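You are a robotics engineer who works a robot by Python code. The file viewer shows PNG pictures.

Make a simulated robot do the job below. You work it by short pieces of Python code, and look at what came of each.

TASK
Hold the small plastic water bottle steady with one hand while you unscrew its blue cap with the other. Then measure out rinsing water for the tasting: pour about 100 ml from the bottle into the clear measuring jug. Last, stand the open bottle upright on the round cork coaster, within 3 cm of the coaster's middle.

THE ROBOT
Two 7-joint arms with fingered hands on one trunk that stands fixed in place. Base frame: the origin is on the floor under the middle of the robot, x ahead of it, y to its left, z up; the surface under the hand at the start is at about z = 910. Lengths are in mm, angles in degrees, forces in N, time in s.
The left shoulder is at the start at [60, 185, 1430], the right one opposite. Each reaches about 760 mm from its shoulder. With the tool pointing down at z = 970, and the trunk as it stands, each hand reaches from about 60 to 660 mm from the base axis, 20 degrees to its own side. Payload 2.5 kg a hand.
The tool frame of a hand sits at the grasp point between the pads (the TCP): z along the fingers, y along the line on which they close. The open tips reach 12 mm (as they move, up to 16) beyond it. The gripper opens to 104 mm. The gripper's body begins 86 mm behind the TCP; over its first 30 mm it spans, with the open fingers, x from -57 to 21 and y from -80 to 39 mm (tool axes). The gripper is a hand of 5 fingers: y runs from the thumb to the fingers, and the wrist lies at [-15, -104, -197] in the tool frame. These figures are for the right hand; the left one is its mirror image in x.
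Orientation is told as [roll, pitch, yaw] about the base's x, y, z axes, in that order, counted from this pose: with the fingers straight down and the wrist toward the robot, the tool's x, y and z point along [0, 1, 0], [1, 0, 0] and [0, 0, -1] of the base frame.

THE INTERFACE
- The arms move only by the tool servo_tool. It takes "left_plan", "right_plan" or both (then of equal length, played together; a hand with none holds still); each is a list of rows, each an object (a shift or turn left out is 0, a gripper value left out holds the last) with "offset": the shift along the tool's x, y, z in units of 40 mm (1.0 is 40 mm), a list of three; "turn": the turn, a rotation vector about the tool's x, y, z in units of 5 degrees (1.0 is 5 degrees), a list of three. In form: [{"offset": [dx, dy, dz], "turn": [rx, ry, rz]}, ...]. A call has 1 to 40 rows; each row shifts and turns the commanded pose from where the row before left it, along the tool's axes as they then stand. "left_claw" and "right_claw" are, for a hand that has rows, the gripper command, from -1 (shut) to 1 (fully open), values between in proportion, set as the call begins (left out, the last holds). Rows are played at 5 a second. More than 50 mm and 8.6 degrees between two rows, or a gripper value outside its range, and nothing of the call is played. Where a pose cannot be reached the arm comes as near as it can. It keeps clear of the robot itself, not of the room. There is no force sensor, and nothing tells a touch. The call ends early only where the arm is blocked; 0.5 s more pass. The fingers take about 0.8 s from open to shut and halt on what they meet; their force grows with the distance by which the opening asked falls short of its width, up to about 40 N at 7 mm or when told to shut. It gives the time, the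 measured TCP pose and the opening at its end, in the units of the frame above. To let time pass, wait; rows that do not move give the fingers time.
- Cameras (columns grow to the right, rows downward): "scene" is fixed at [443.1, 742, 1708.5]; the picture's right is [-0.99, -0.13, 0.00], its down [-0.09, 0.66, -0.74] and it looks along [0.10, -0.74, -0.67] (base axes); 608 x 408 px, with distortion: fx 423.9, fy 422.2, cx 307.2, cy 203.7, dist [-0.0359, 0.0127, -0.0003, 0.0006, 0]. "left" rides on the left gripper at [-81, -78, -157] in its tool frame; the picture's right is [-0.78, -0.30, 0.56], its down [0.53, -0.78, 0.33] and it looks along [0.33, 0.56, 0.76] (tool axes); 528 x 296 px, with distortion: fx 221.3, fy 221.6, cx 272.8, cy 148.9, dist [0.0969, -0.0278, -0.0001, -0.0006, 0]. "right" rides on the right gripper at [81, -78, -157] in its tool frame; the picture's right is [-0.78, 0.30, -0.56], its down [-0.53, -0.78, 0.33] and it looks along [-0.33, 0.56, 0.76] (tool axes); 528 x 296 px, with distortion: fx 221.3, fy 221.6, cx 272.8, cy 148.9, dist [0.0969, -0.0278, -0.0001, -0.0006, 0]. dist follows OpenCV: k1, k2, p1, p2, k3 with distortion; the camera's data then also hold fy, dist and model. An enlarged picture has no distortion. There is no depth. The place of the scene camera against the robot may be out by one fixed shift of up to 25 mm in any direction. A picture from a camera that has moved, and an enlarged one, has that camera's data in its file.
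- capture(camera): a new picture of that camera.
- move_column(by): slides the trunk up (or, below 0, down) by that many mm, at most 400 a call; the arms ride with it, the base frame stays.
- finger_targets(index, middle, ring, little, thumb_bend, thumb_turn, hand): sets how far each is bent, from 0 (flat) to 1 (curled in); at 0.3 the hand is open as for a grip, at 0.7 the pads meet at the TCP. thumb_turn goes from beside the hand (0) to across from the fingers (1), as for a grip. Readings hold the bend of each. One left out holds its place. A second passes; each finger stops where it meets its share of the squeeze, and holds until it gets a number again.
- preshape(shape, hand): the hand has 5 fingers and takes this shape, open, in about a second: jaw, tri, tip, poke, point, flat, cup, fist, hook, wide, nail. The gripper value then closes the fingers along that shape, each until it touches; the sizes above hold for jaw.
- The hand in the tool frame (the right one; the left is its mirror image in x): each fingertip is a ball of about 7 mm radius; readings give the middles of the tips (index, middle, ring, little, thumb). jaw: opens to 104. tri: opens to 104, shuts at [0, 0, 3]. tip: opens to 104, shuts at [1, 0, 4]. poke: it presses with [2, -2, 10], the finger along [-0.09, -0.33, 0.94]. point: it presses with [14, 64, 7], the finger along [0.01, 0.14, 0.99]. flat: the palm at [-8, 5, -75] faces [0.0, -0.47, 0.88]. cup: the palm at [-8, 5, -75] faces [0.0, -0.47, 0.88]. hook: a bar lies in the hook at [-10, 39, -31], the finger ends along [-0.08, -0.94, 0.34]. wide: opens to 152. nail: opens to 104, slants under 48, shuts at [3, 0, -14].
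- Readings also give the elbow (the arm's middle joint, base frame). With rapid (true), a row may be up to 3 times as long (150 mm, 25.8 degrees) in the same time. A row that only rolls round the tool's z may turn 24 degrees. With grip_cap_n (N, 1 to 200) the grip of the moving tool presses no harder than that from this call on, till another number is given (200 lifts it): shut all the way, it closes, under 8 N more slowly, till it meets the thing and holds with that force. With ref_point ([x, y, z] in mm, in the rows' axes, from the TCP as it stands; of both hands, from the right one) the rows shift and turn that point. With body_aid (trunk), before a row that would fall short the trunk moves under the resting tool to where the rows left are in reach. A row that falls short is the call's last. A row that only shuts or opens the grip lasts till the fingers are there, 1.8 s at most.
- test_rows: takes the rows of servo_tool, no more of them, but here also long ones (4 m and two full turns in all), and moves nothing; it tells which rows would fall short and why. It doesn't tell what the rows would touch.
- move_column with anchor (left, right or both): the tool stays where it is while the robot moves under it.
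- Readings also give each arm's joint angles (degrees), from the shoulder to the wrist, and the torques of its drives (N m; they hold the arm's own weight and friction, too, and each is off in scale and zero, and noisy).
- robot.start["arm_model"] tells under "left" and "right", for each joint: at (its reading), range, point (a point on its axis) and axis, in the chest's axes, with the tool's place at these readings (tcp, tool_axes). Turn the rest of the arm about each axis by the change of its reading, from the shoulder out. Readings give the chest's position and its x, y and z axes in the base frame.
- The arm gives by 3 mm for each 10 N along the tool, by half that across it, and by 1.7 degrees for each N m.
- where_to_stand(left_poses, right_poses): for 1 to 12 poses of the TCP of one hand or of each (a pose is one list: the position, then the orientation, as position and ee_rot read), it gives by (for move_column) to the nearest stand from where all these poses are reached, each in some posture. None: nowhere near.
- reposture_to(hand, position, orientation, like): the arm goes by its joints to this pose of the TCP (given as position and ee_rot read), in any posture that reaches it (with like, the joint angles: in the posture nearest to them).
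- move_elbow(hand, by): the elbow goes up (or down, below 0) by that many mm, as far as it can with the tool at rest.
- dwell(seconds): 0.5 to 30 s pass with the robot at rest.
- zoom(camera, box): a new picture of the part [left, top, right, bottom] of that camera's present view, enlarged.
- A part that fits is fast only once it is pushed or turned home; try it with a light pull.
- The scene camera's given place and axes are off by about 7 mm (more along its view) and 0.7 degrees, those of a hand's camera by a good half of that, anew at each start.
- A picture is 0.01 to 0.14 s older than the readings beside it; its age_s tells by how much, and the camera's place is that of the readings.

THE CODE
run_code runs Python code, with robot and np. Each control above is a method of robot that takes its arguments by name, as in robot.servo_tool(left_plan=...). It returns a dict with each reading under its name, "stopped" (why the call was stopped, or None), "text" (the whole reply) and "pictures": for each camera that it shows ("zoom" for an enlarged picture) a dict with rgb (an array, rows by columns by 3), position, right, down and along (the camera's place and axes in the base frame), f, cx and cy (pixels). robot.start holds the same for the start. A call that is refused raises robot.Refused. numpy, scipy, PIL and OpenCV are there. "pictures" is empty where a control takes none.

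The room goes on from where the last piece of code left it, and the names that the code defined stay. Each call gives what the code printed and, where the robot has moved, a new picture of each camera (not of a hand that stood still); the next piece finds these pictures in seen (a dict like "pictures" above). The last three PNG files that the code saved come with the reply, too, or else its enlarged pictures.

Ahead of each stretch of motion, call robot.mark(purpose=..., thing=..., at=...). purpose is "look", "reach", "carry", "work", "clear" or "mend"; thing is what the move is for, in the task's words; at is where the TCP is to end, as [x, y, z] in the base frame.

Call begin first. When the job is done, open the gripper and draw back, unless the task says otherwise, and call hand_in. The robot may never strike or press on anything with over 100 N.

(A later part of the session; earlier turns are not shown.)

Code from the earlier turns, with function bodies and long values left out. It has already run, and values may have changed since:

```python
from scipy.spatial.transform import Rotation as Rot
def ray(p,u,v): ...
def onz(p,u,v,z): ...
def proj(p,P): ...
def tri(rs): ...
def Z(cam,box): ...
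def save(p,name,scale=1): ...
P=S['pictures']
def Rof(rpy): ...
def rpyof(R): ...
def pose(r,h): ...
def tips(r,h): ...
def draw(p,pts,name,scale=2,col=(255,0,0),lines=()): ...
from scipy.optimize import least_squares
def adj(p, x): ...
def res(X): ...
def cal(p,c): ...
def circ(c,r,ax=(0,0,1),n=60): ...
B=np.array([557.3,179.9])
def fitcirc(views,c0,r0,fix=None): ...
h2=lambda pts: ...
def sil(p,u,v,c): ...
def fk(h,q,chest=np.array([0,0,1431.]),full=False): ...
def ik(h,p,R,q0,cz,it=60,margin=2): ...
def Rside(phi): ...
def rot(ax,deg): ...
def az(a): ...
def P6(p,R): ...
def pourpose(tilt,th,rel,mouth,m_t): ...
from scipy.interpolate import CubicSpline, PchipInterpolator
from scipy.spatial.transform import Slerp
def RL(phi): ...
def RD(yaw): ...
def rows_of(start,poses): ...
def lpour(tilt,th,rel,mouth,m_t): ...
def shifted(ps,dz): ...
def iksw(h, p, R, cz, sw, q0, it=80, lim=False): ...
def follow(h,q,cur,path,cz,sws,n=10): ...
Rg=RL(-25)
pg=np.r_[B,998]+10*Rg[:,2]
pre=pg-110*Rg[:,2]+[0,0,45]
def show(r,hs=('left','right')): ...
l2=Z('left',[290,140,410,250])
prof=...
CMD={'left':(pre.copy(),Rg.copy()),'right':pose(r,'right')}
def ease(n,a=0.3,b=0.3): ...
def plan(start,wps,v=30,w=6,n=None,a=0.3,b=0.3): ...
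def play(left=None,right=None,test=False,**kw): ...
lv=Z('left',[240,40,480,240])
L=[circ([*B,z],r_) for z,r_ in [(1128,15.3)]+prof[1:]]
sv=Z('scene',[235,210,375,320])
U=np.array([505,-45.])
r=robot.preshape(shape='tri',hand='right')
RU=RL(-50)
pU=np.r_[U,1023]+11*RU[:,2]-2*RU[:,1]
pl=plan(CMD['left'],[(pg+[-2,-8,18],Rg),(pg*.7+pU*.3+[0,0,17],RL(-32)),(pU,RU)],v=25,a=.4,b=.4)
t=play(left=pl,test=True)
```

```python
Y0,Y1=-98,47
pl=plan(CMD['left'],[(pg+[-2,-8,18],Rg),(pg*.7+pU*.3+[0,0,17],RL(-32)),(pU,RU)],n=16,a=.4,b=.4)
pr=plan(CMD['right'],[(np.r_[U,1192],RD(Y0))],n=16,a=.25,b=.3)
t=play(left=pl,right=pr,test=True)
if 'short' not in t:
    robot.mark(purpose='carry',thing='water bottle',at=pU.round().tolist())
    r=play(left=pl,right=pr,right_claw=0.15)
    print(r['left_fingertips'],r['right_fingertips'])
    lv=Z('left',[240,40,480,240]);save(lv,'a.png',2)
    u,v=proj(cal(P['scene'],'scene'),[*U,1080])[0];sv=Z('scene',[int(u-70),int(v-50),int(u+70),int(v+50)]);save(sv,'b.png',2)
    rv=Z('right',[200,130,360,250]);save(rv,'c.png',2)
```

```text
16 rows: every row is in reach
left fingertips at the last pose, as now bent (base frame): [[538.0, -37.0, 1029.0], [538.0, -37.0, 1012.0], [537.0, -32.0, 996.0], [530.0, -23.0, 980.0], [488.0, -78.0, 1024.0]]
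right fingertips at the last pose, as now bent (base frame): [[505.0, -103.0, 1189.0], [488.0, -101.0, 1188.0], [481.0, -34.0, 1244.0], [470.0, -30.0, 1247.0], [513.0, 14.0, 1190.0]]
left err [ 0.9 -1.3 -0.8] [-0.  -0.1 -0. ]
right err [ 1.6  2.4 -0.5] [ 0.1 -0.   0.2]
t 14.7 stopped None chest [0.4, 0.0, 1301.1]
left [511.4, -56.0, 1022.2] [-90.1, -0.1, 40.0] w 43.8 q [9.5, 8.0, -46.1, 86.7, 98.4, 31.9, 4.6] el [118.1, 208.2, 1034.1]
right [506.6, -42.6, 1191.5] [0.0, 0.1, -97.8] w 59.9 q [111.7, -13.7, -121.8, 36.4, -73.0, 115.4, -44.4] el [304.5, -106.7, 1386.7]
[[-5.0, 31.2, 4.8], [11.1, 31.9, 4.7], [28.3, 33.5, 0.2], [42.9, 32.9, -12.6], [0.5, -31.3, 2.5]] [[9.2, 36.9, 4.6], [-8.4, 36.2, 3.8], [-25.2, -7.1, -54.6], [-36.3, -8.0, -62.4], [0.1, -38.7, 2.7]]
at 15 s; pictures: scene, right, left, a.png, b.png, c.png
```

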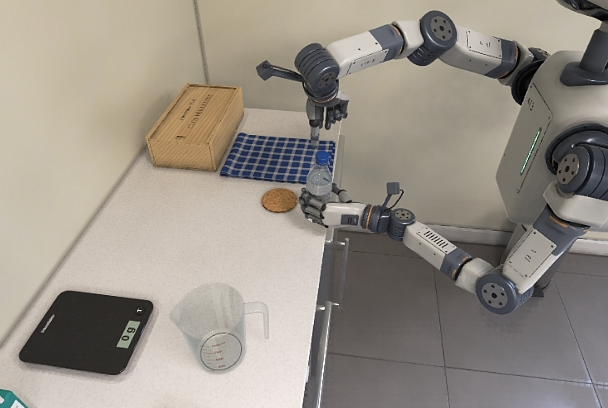

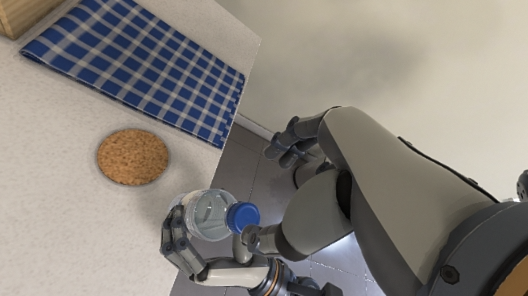

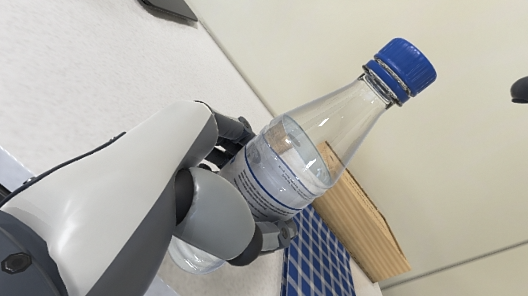

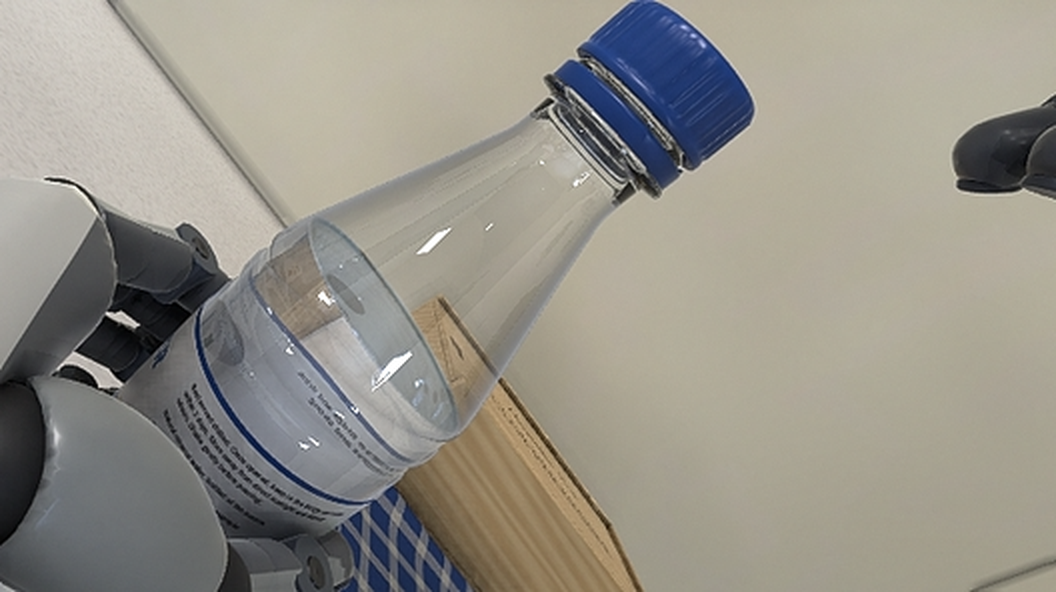

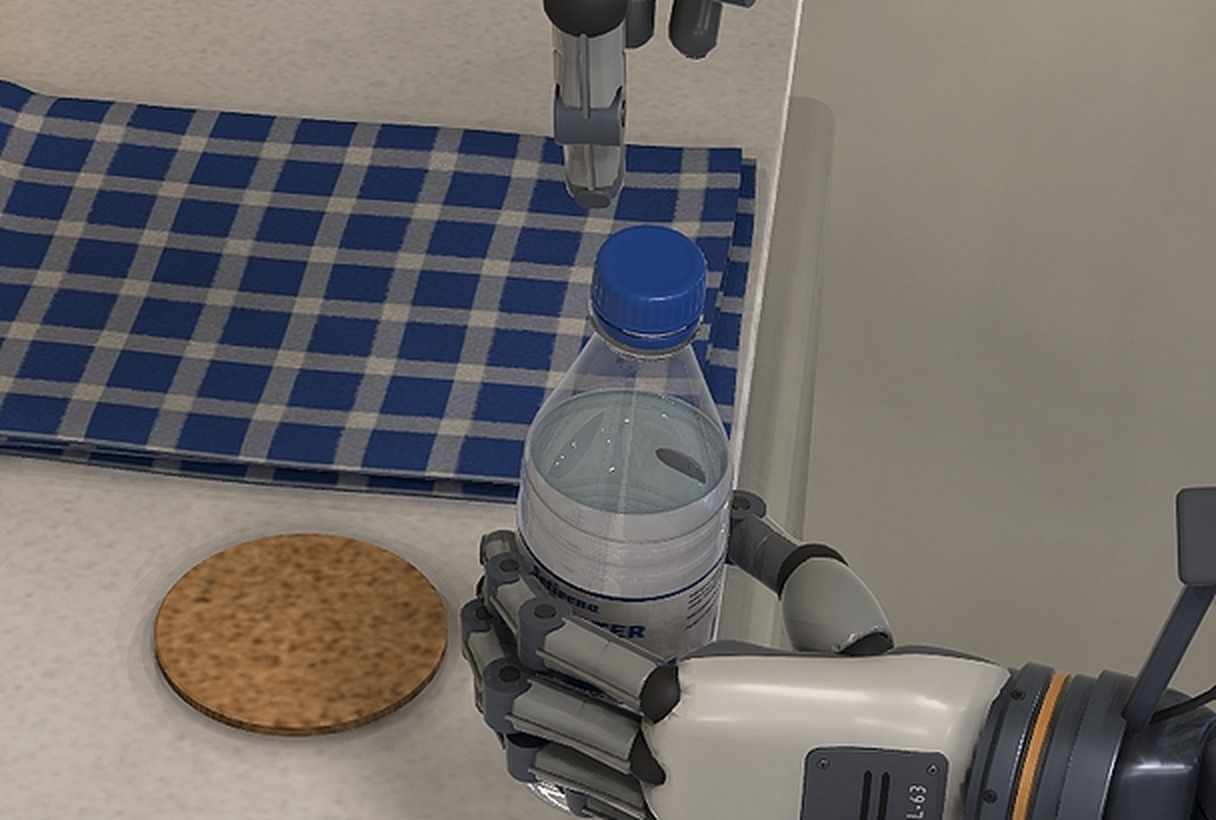

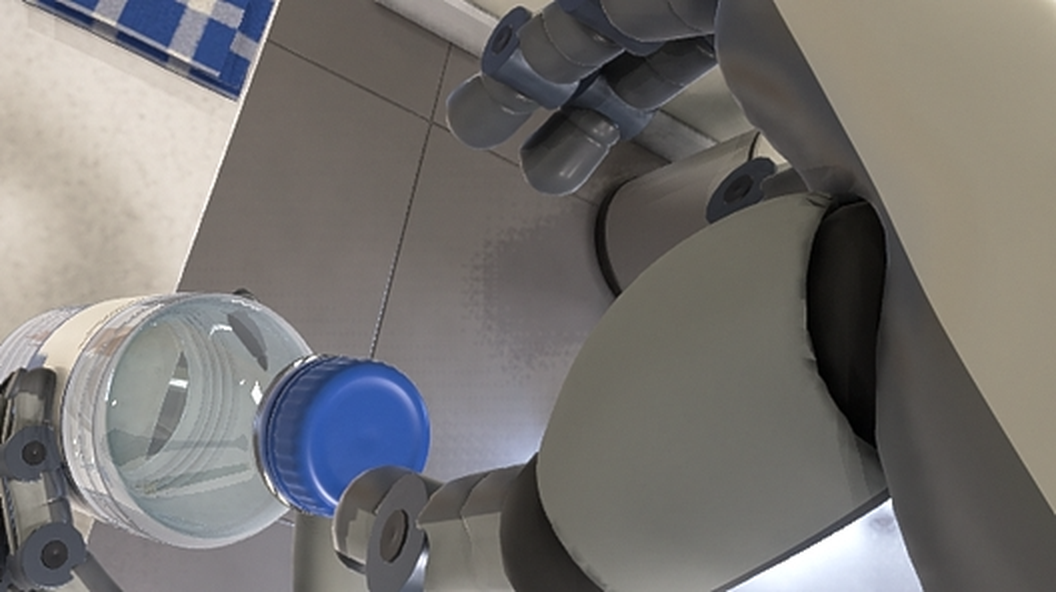

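```python
print([sil(cal(l2,'left'),*q,B) for q in h2([(345,217),(450,202),(540,190),(585,177),(495,468),(545,415),(600,345),(650,296),(160,307),(80,360),(300,575),(420,517),(280,240),(668,117),(760,254)])])
PH=np.array([0,3,10,115,130,142,157,172,186,195.]);PR=np.array([26,29.5,32.5,32.7,32.3,30.6,25.3,19.2,14.2,12.6])
def hr(o,d,b,a,N=400):
    t0=(b+110*a-o)@d;t=np.linspace(t0-150,t0+150,N);Q=o+np.outer(t,d)-b;h=Q@a;return h,np.linalg.norm(Q-np.outer(h,a),axis=1)
def sd_body(o,d,b,a):
    h,rr=hr(o,d,b,a);return np.min(np.maximum(rr-np.interp(h,PH,PR),np.maximum(-h,h-196)))
def sd_cap(o,d,b,a,top=218,bot=204.5):
    h,rr=hr(o,d,b,a,900);x=rr-(15.8-1.5);y=np.abs(h-(top+bot)/2)-((top-bot)/2-1.5)
    return np.min(np.hypot(np.maximum(x,0),np.maximum(y,0))+np.minimum(np.maximum(x,y),0)-1.5)
def fitbottle(body,cap,b0,a0=(0,0,1),hint=None):
    rb=[ray(p,u,v) for p,pts in body for u,v in pts];rc=[ray(p,u,v) for p,pts in cap for u,v in pts]
    a0=np.array(a0,float);e1=np.cross(a0,[1,0,0]);e1/=np.linalg.norm(e1);e2=np.cross(a0,e1)
    def un(x):
        a=a0+x[3]/100*e1+x[4]/100*e2;return x[:3],a/np.linalg.norm(a)
    def f(x):
        b,a=un(x);return [sd_body(o,d,b,a) for o,d in rb]+[sd_cap(o,d,b,a) for o,d in rc]
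    s=least_squares(f,[*b0,0,0],loss='soft_l1',diff_step=None,x_scale=1.0);b,a=un(s.x)
    print('res',np.round(s.fun,1));return b,a
lvc,svc,rvc=cal(lv,'left'),cal(sv,'scene'),cal(rv,'right')
print('cap top',tri([ray(svc,*h2([(650,265)])[0]),ray(rvc,*h2([(370,428)])[0])]))
body=[(lvc,h2([(530,117),(450,153),(350,200),(190,315),(130,378),(612,205),(560,290),(490,395),(370,505)])),
 (svc,h2([(585,345),(540,415),(518,495),(698,352),(722,420),(730,500),(720,620)])),
 (rvc,h2([(170,294),(100,300),(200,547),(130,528)]))]
cap=[(lvc,h2([(600,25),(690,15),(735,65),(755,105),(725,145)])),(svc,h2([(650,226),(594,270),(707,265),(612,238),(690,238)])),(rvc,h2([(430,430),(370,360),(412,380),(335,358)]))]
bb,ba=fitbottle(body,cap,[505,-55,935]);ba
pL,RLh=pose(r,'left')
print('base',bb.round(1),'axis',ba.round(3),'tilt',np.degrees(np.arccos(ba[2])).round(1),'top',(bb+218*ba).round(1))
print('in tool: base',(RLh.T@(bb-pL)).round(1),'axis',(RLh.T@ba).round(3),'h88',(RLh.T@(bb+88*ba-pL)).round(1))
def rings(b,a,hs=((218,15.3),(204.5,15.7),(172,19.2),(139,31),(115,32.7),(3,29.5))): return [circ(b+h*a,r_,a) for h,r_ in hs]
draw(lvc,[],'a.png',2,lines=rings(bb,ba));draw(svc,[],'b.png',2,lines=rings(bb,ba));draw(rvc,[],'c.png',2,lines=rings(bb,ba))
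```

```text
[(np.float64(1055.5), np.float64(30.9)), (np.float64(1076.6), np.float64(22.7)), (np.float64(1093.7), np.float64(16.0)), (np.float64(1102.6), np.float64(13.9)), (np.float64(1056.8), np.float64(27.9)), (np.float64(1071.0), np.float64(23.0)), (np.float64(1087.5), np.float64(15.9)), (np.float64(1100.7), np.float64(11.9)), (np.float64(1006.6), np.float64(34.3)), (np.float64(981.5), np.float64(33.1)), (np.float64(1007.5), np.float64(30.5)), (np.float64(1037.8), np.float64(30.2)), (np.float64(1040.1), np.float64(33.7)), (np.float64(1122.3), np.float64(16.3)), (np.float64(1122.1), np.float64(14.0))]
cap top (array([ 495.0321574 ,  -28.17415387, 1144.87903468]), [0.1, 0.1])
res [-0.9  0.3 -0.6  0.7  0.6 -1.8 -0.2 -1.3 -1.3 -0.  -1.4 -1.5  0.9 -0.5
 -1.6  0.6  0.4  0.6 -1.2 -2.1  0.4  1.2  0.7  0.1 -0.1  0.2 -0.5 -0.1
 -0.6  0.5 -1.3  0.6 -0.1  1.1]
base [508.8 -57.4 932.3] axis [-0.065  0.151  0.986] tilt 9.4 top [ 494.6  -24.5 1147.4]
in tool: base [89.9 -3.1 -0.8] axis [-0.987  0.049 -0.156] h88 [  3.1   1.2 -14.5]
at 15 s; pictures: a.png, b.png, c.png
```

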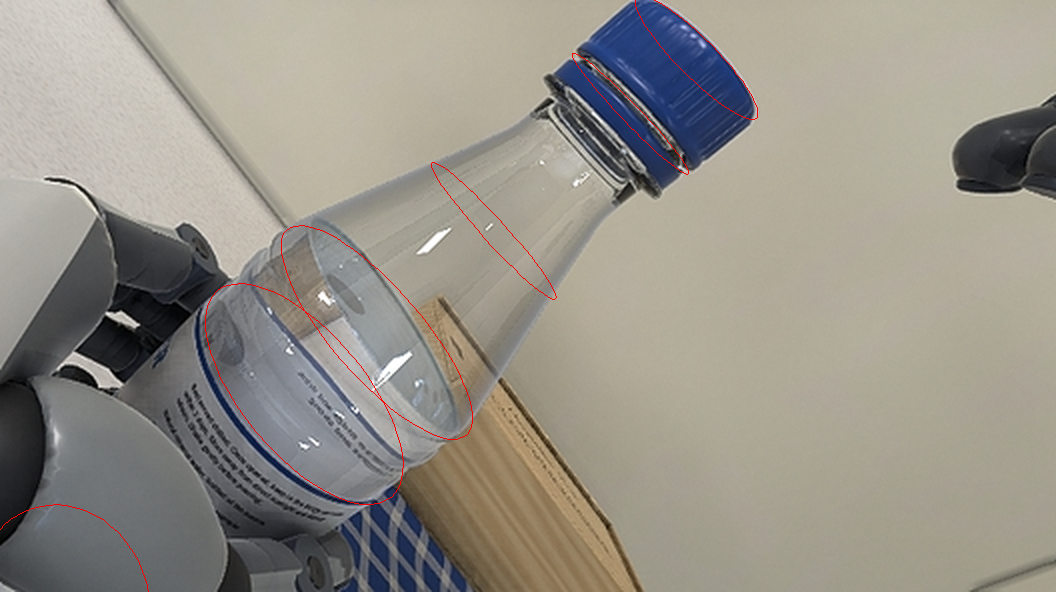

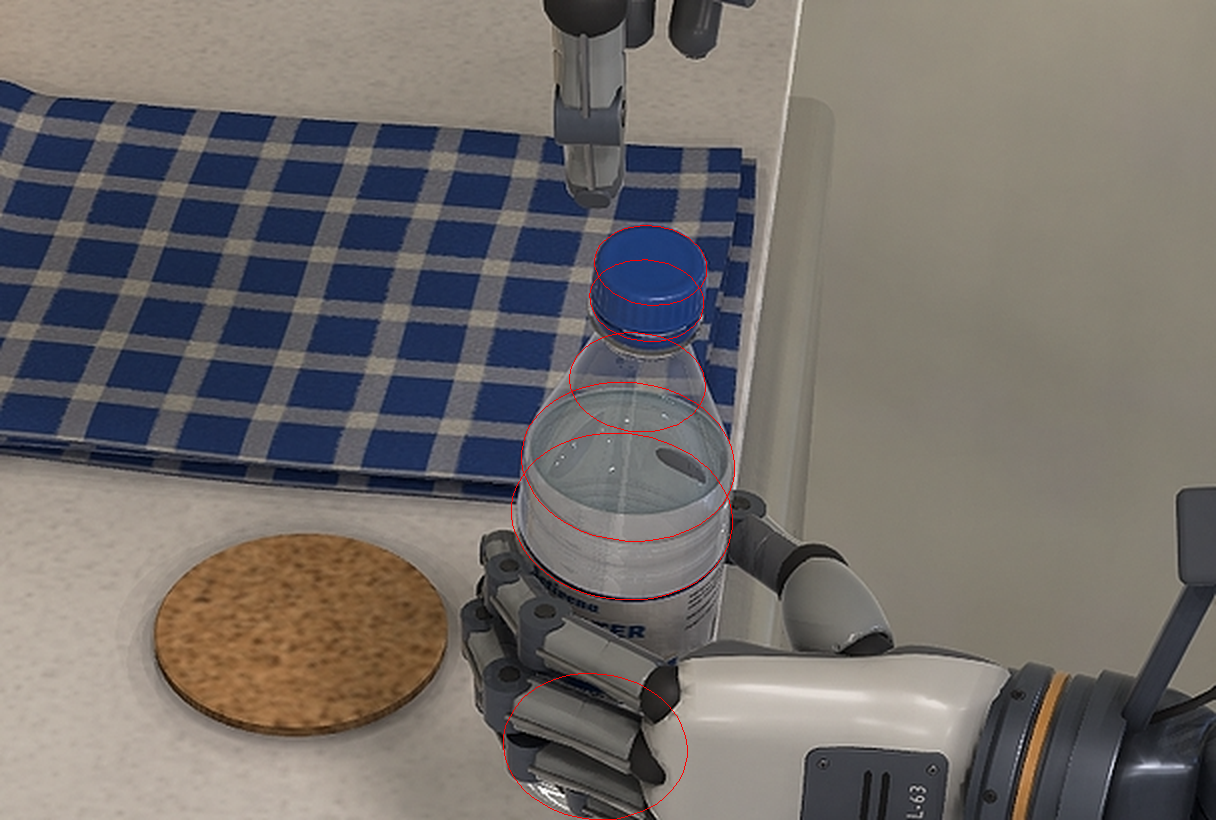

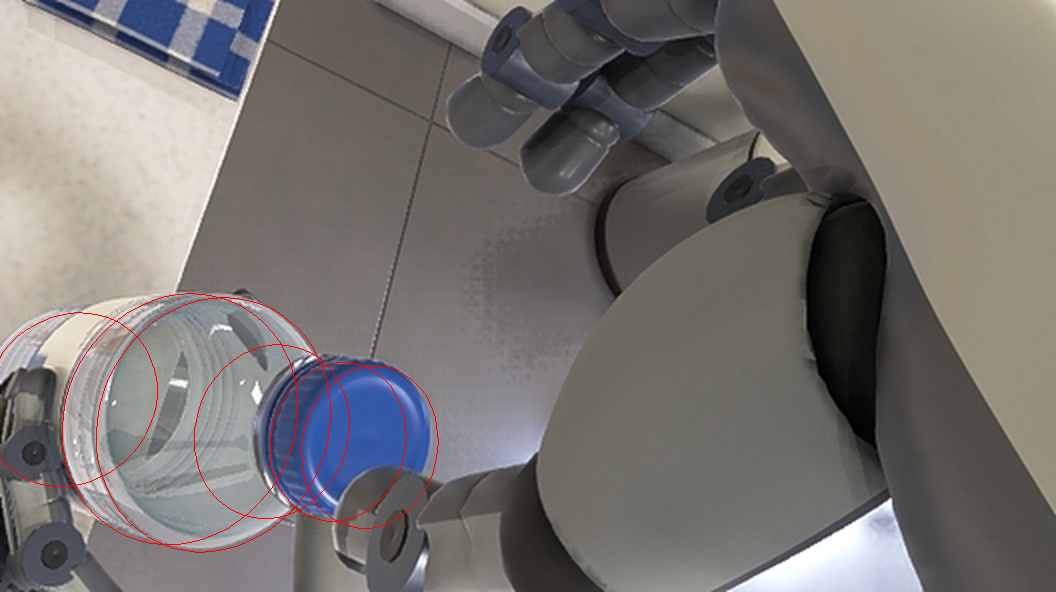

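```python
def align(a,b=(0,0,1)):
    c=np.cross(a,b);s=np.linalg.norm(c);return np.eye(3) if s<1e-9 else Rot.from_rotvec(c/s*np.arctan2(s,np.dot(a,b))).as_matrix()
top=bb+218*ba+[0,-1,-1]
A=align(ba);C0=np.array([505,-45,1152.])
pL2=C0+A@(pL-top)+(CMD['left'][0]-pL);RL2=A@CMD['left'][1]
pl=plan(CMD['left'],[(pL2,RL2)],n=5,a=.4,b=.4)
Y0=-95
pr=plan(CMD['right'],[(C0+[0,0,-1],RD(Y0))],n=8,a=.6,b=.4)
t=play(left=pl,right=pr,test=True)
def look(box_l=(330,10,500,130),box_r=(215,140,335,250)):
    lv=cal(Z('left',list(box_l)),'left');rv=cal(Z('right',list(box_r)),'right')
    u,v=proj(cal(P['scene'],'scene'),[505,-45,1100])[0];sv=cal(Z('scene',[int(u-55),int(v-45),int(u+55),int(v+35)]),'scene')
    return lv,sv,rv
if 'short' not in t:
    robot.mark(purpose='reach',thing='blue cap',at=[505,-45,1151])
    r=play(left=pl,right=pr)
    print(r['left_fingertips'],r['right_fingertips'])
    lv,sv,rv=look((240,10,480,230))
    for p,nm in((lv,'a.png'),(sv,'b.png'),(rv,'c.png')): draw(p,tips(r,'right')[[0,1,4]],nm,2,lines=rings(C0-[0,0,218],np.array([0,0,1.])))
```

```text
8 rows: every row is in reach
left fingertips at the last pose, as now bent (base frame): [[540.0, -39.0, 1030.0], [539.0, -36.0, 1015.0], [537.0, -29.0, 999.0], [528.0, -19.0, 986.0], [491.0, -77.0, 1023.0]]
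right fingertips at the last pose, as now bent (base frame): [[510.0, -82.0, 1147.0], [493.0, -80.0, 1147.0], [480.0, -35.0, 1206.0], [470.0, -33.0, 1213.0], [508.0, -6.0, 1148.0]]
left err [ 0.5 -2.1 -0.4] [-0.1 -0.1  0.3]
right err [ 0.2 -0.4  0.5] [ 0.1  0.1 -0.2]
t 16.7 stopped None chest [-0.3, -0.1, 1300.6]
left [513.2, -57.1, 1024.2] [-81.1, -2.7, 40.1] w 43.8 q [12.5, 10.7, -49.2, 92.7, 119.0, 37.2, -19.4] el [129.4, 217.5, 1042.2]
right [505.2, -45.4, 1151.5] [-0.1, 0.1, -95.2] w 59.9 q [104.7, -8.9, -110.7, 44.2, -85.9, 114.9, -39.7] el [318.2, -124.8, 1362.6]
[[-5.0, 31.2, 4.8], [11.1, 31.9, 4.7], [26.9, 33.4, 0.3], [43.1, 32.5, -12.9], [-1.1, -31.5, 2.7]] [[9.2, 36.9, 4.6], [-8.4, 36.2, 3.8], [-25.2, -7.1, -54.6], [-36.3, -8.0, -62.4], [0.1, -38.7, 2.7]]
at 17 s; pictures: scene, right, left, a.png, b.png, c.png
```

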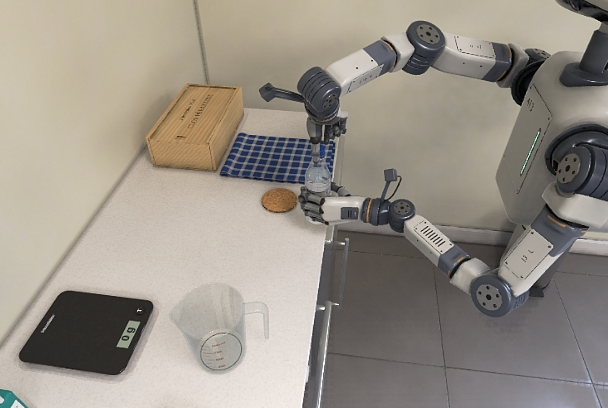

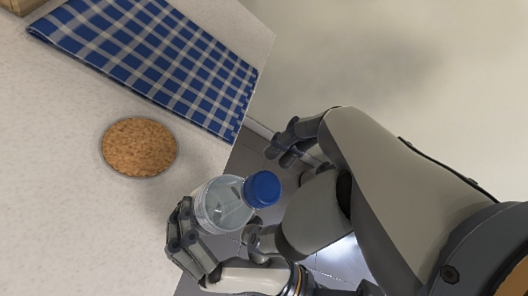

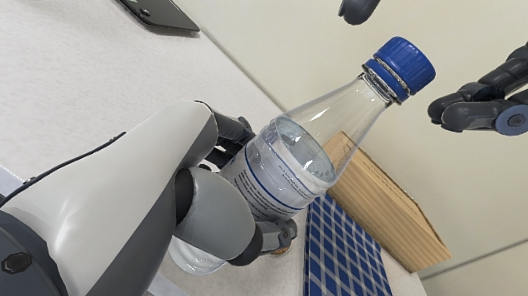

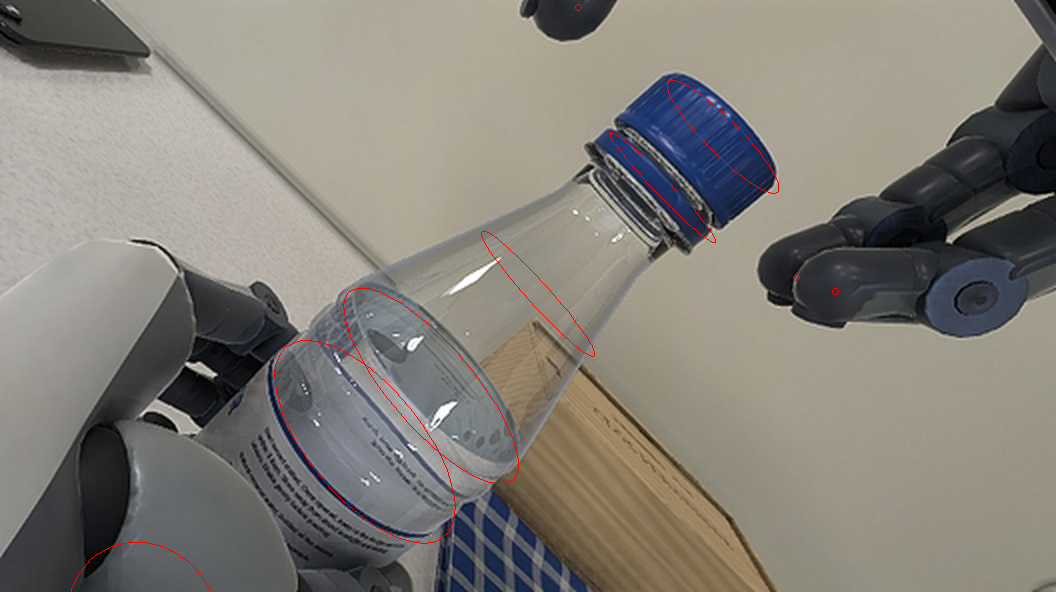

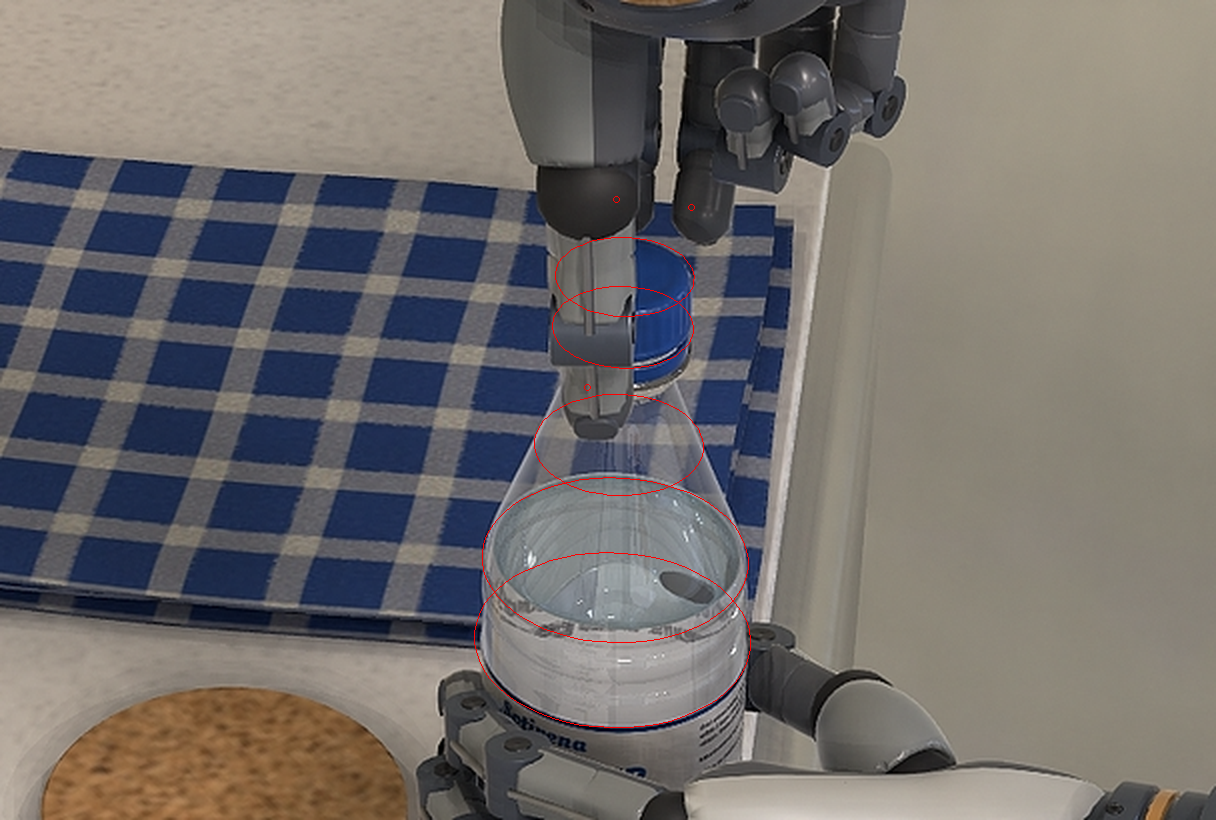

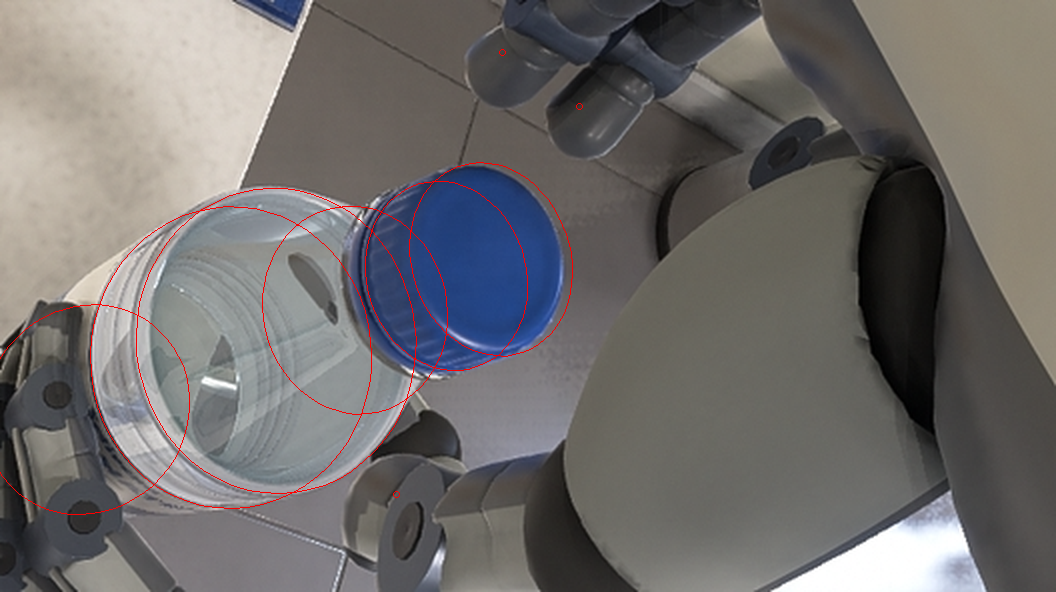

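```python
r=play(right=[CMD['right']],right_claw=-1,grip_cap_n=40)
print(r['right_fingertips'],r['left_fingertips'],r['left_width'],r['left_position'],r['right_joint torques'],r['left_joint torques'])
lv,sv,rv=look((240,10,480,230))
for p,nm in((lv,'a.png'),(sv,'b.png'),(rv,'c.png')): draw(p,tips(r,'right')[[0,1,4]],nm,2,lines=rings(C0-[0,0,218],np.array([0,0,1.]))[2:])
```

```text
right err [ 1.3  1.5 -1.9] [-0.1  0.2 -0.1]
t 18.8 stopped None chest [-0.3, 0.0, 1300.7]
right [506.3, -43.5, 1149.1] [-0.2, -0.1, -95.1] w 19.2 q [104.7, -9.0, -110.8, 44.2, -85.9, 114.9, -39.7] el [319.7, -122.5, 1358.7]
[[8.4, 17.1, 3.8], [-9.2, 16.1, 3.0], [-25.0, -7.7, -60.3], [-36.0, -8.4, -66.5], [0.0, -20.3, 3.8]] [[-5.0, 31.2, 4.8], [10.9, 30.8, 4.6], [28.1, 33.0, -0.5], [43.1, 32.5, -12.9], [0.4, -30.8, 3.4]] 43.5 [513.2, -56.8, 1024.5] [10.15, 0.36, 2.19, -2.24, -0.24, 0.77, 0.04] [7.74, -2.09, 1.24, 6.47, -1.01, -0.58, -0.02]
at 19 s; pictures: scene, right, a.png, b.png, c.png
```

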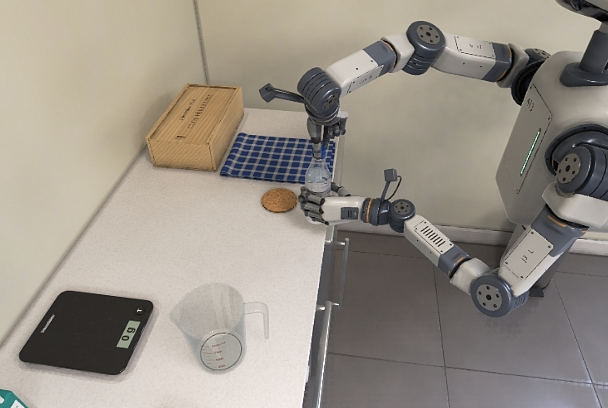

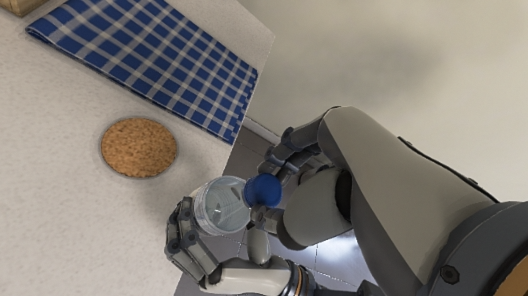

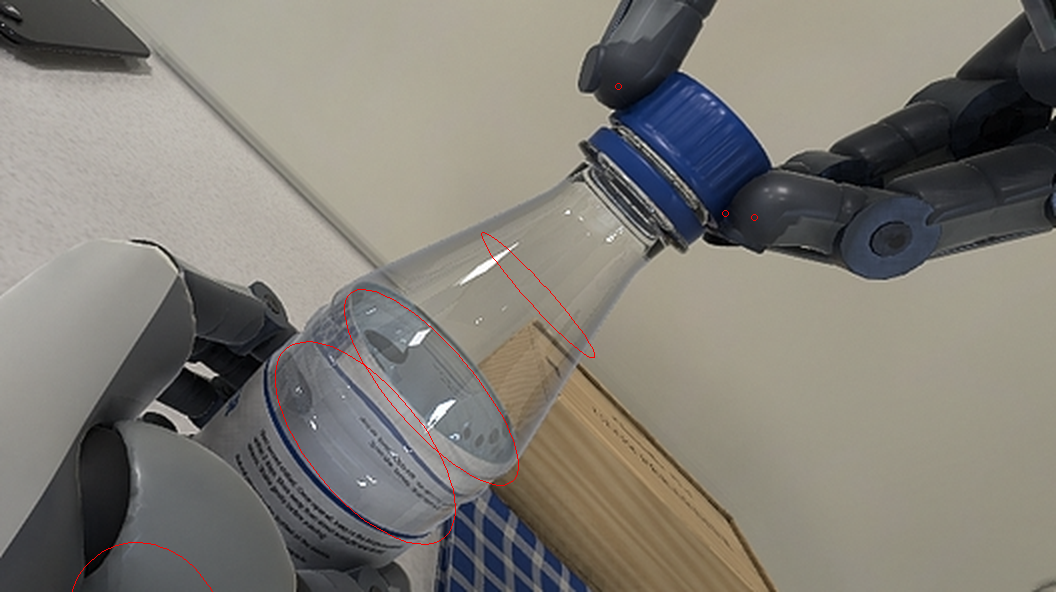

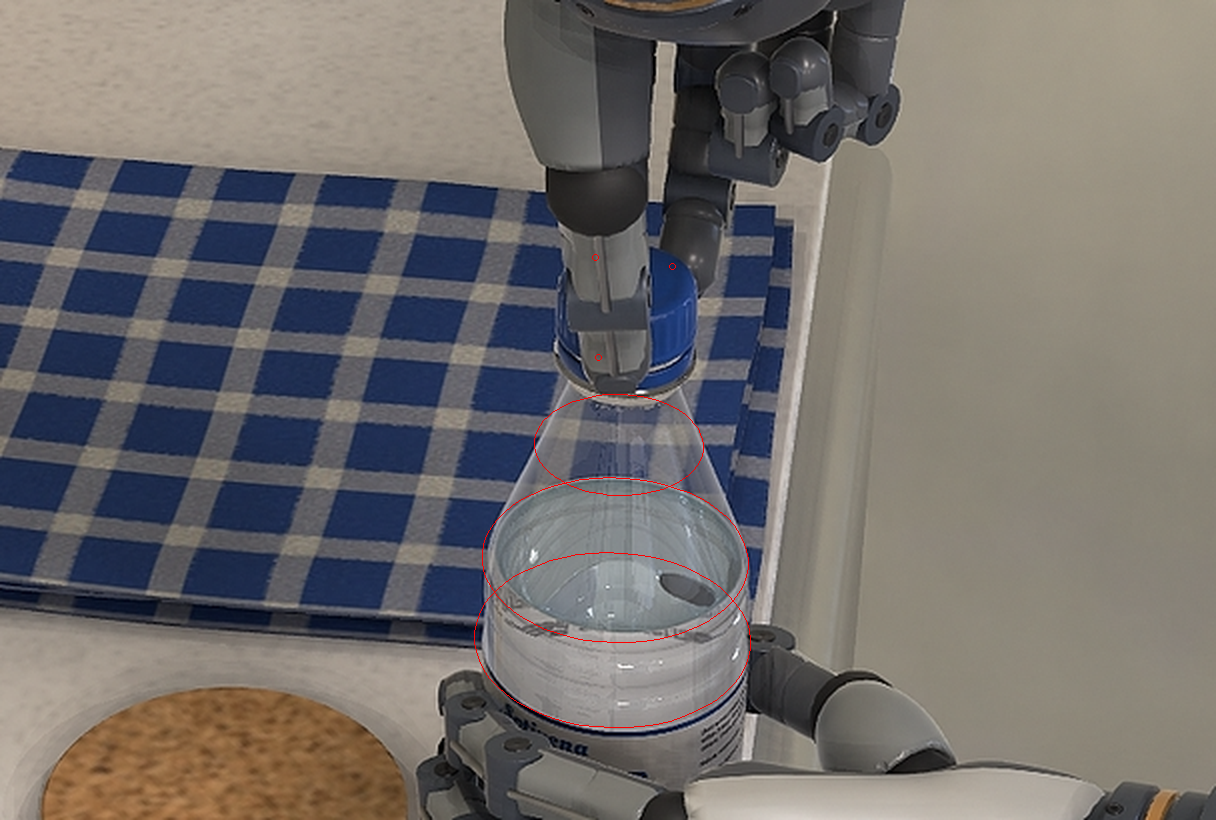

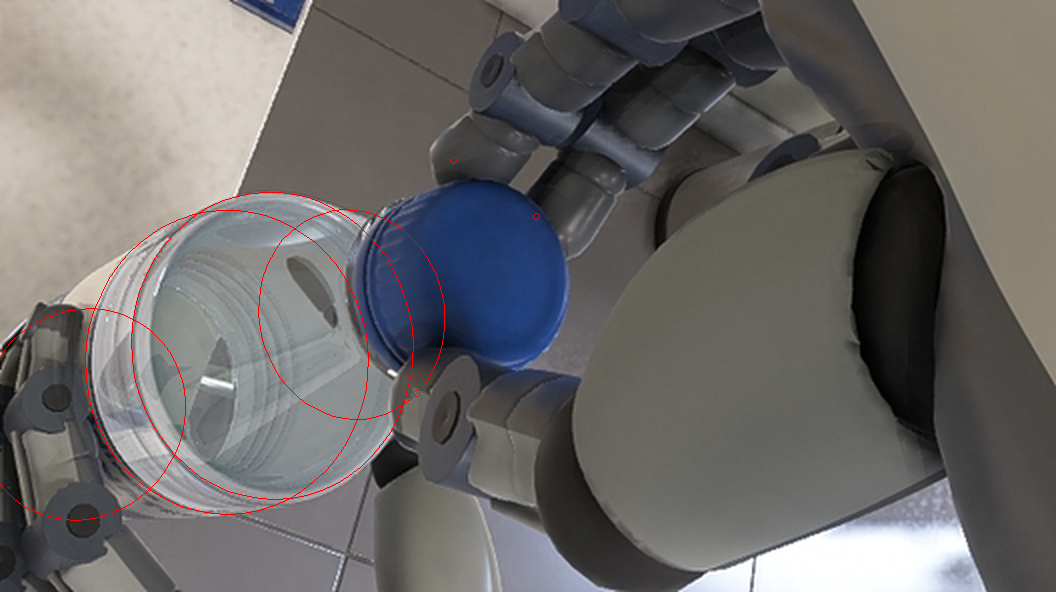

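```python
def stroke(y0,y1,z0,z1,n,c=None,a=.35,b=.3):
    c=C0[:2] if c is None else c
    return [(np.r_[c,z0+(z1-z0)*s],RD(y0+(y1-y0)*s)) for s in ease(n,a,b)]
pr=stroke(Y0,Y1,1151,1152,22)
t=play(right=pr,test=True)
if 'short' not in t:
    robot.mark(purpose='work',thing='blue cap',at=[505,-45,1152])
    lvA=lv
    r=play(right=pr)
    print(r['right_fingertips'],r['left_fingertips'],r['left_width'],r['left_position'],r['left_ee_rot'],r['right_joint torques'],r['left_joint torques'])
    lv,sv,rv=look((240,10,480,230))
    for p,nm in((lv,'a.png'),(sv,'b.png'),(rv,'c.png')): draw(p,[],nm,2,lines=rings(C0-[0,0,218],np.array([0,0,1.]))[2:])
```

```text
22 rows: every row is in reach
right fingertips at the last pose, as now bent (base frame): [[510.0, -26.0, 1148.0], [522.0, -39.0, 1149.0], [518.0, -66.0, 1212.0], [526.0, -75.0, 1218.0], [491.0, -59.0, 1149.0]]
right err [ 3.5 -0.9  0.6] [ 0.1 -0.6 -0. ]
t 23.7 stopped None chest [-0.3, 0.1, 1301.5]
right [508.5, -45.9, 1152.6] [-0.4, -0.5, 47.0] w 0.0 q [103.1, 37.7, -98.1, 93.8, -86.4, 52.5, -169.6] el [279.8, -335.1, 1350.6]
[[8.6, 2.9, 0.9], [-10.8, -7.9, -4.9], [-25.6, -4.8, -65.5], [-37.5, -5.7, -71.1], [1.7, 21.0, -9.1]] [[-7.1, 20.4, 1.9], [11.1, 16.5, 0.7], [26.8, 19.5, 0.4], [41.6, 30.8, -12.4], [2.2, -20.0, 0.0]] 34.3 [510.8, -57.8, 1024.7] [-81.4, -3.8, 39.8] [8.57, -1.1, 3.95, 1.13, 0.94, 0.18, 0.11] [8.44, -2.42, 3.2, 5.42, -0.68, 0.19, 0.22]
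at 24 s; pictures: scene, right, left, a.png, b.png, c.png
```

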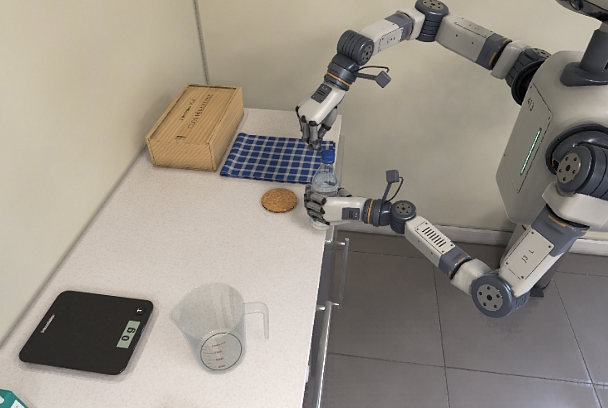

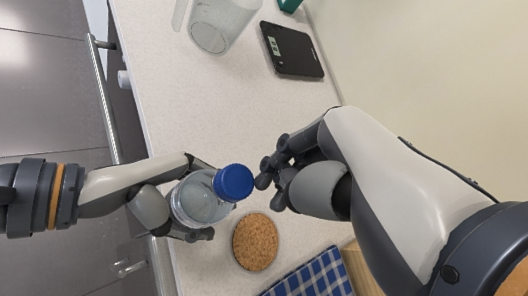

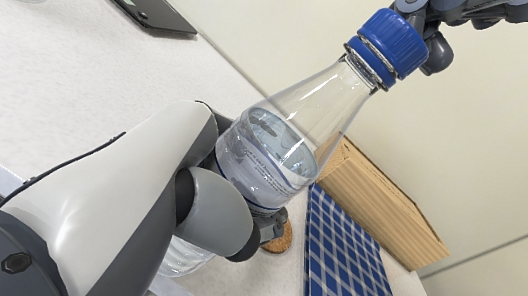

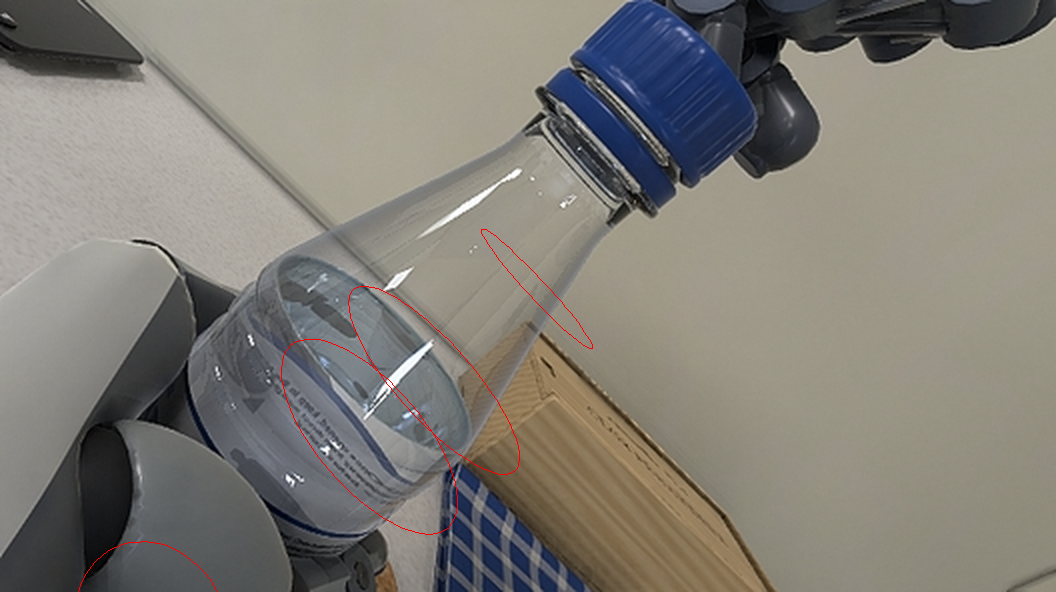

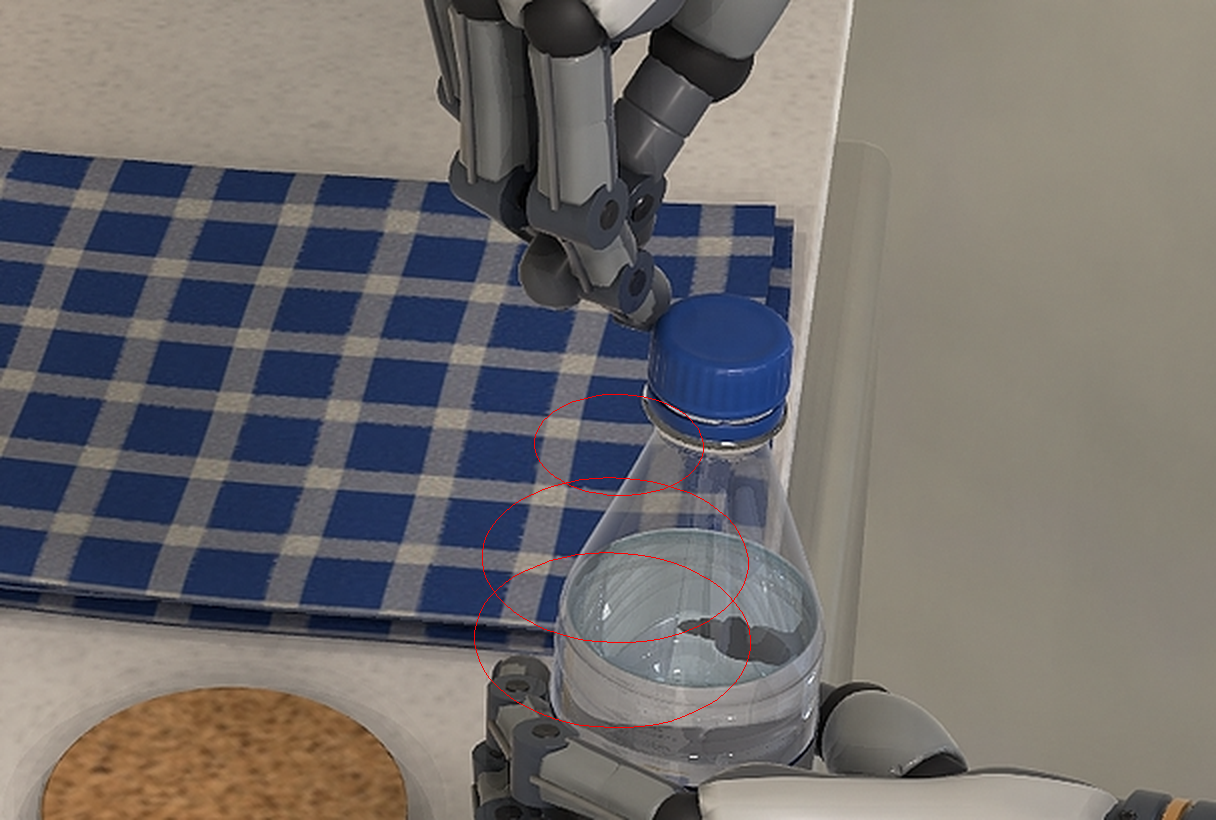

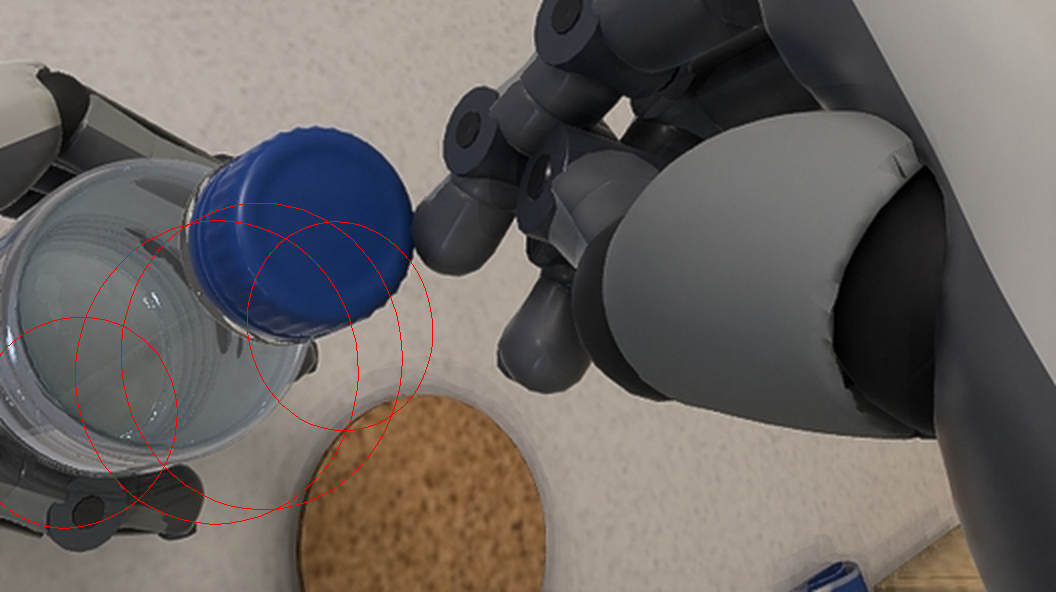

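```python
PH=np.array([0,3,10,115,130,142,146,164,181,191.5,196]);PR=np.array([26,29.5,32.4,32.4,32,30.6,29.4,22.8,15.9,12.9,12.6])
lv2=cal(Z('left',[140,0,470,296]),'left');rv2=cal(Z('right',[140,130,300,250]),'right')
u,v=proj(cal(P['scene'],'scene'),[485,-25,1050])[0];sv2=cal(Z('scene',[int(u-60),int(v-50),int(u+60),int(v+45)]),'scene')
save(lv2,'a.png',2);save(sv2,'b.png',2);save(rv2,'c.png',2)
```

```text
at 24 s; pictures: a.png, b.png, c.png
```

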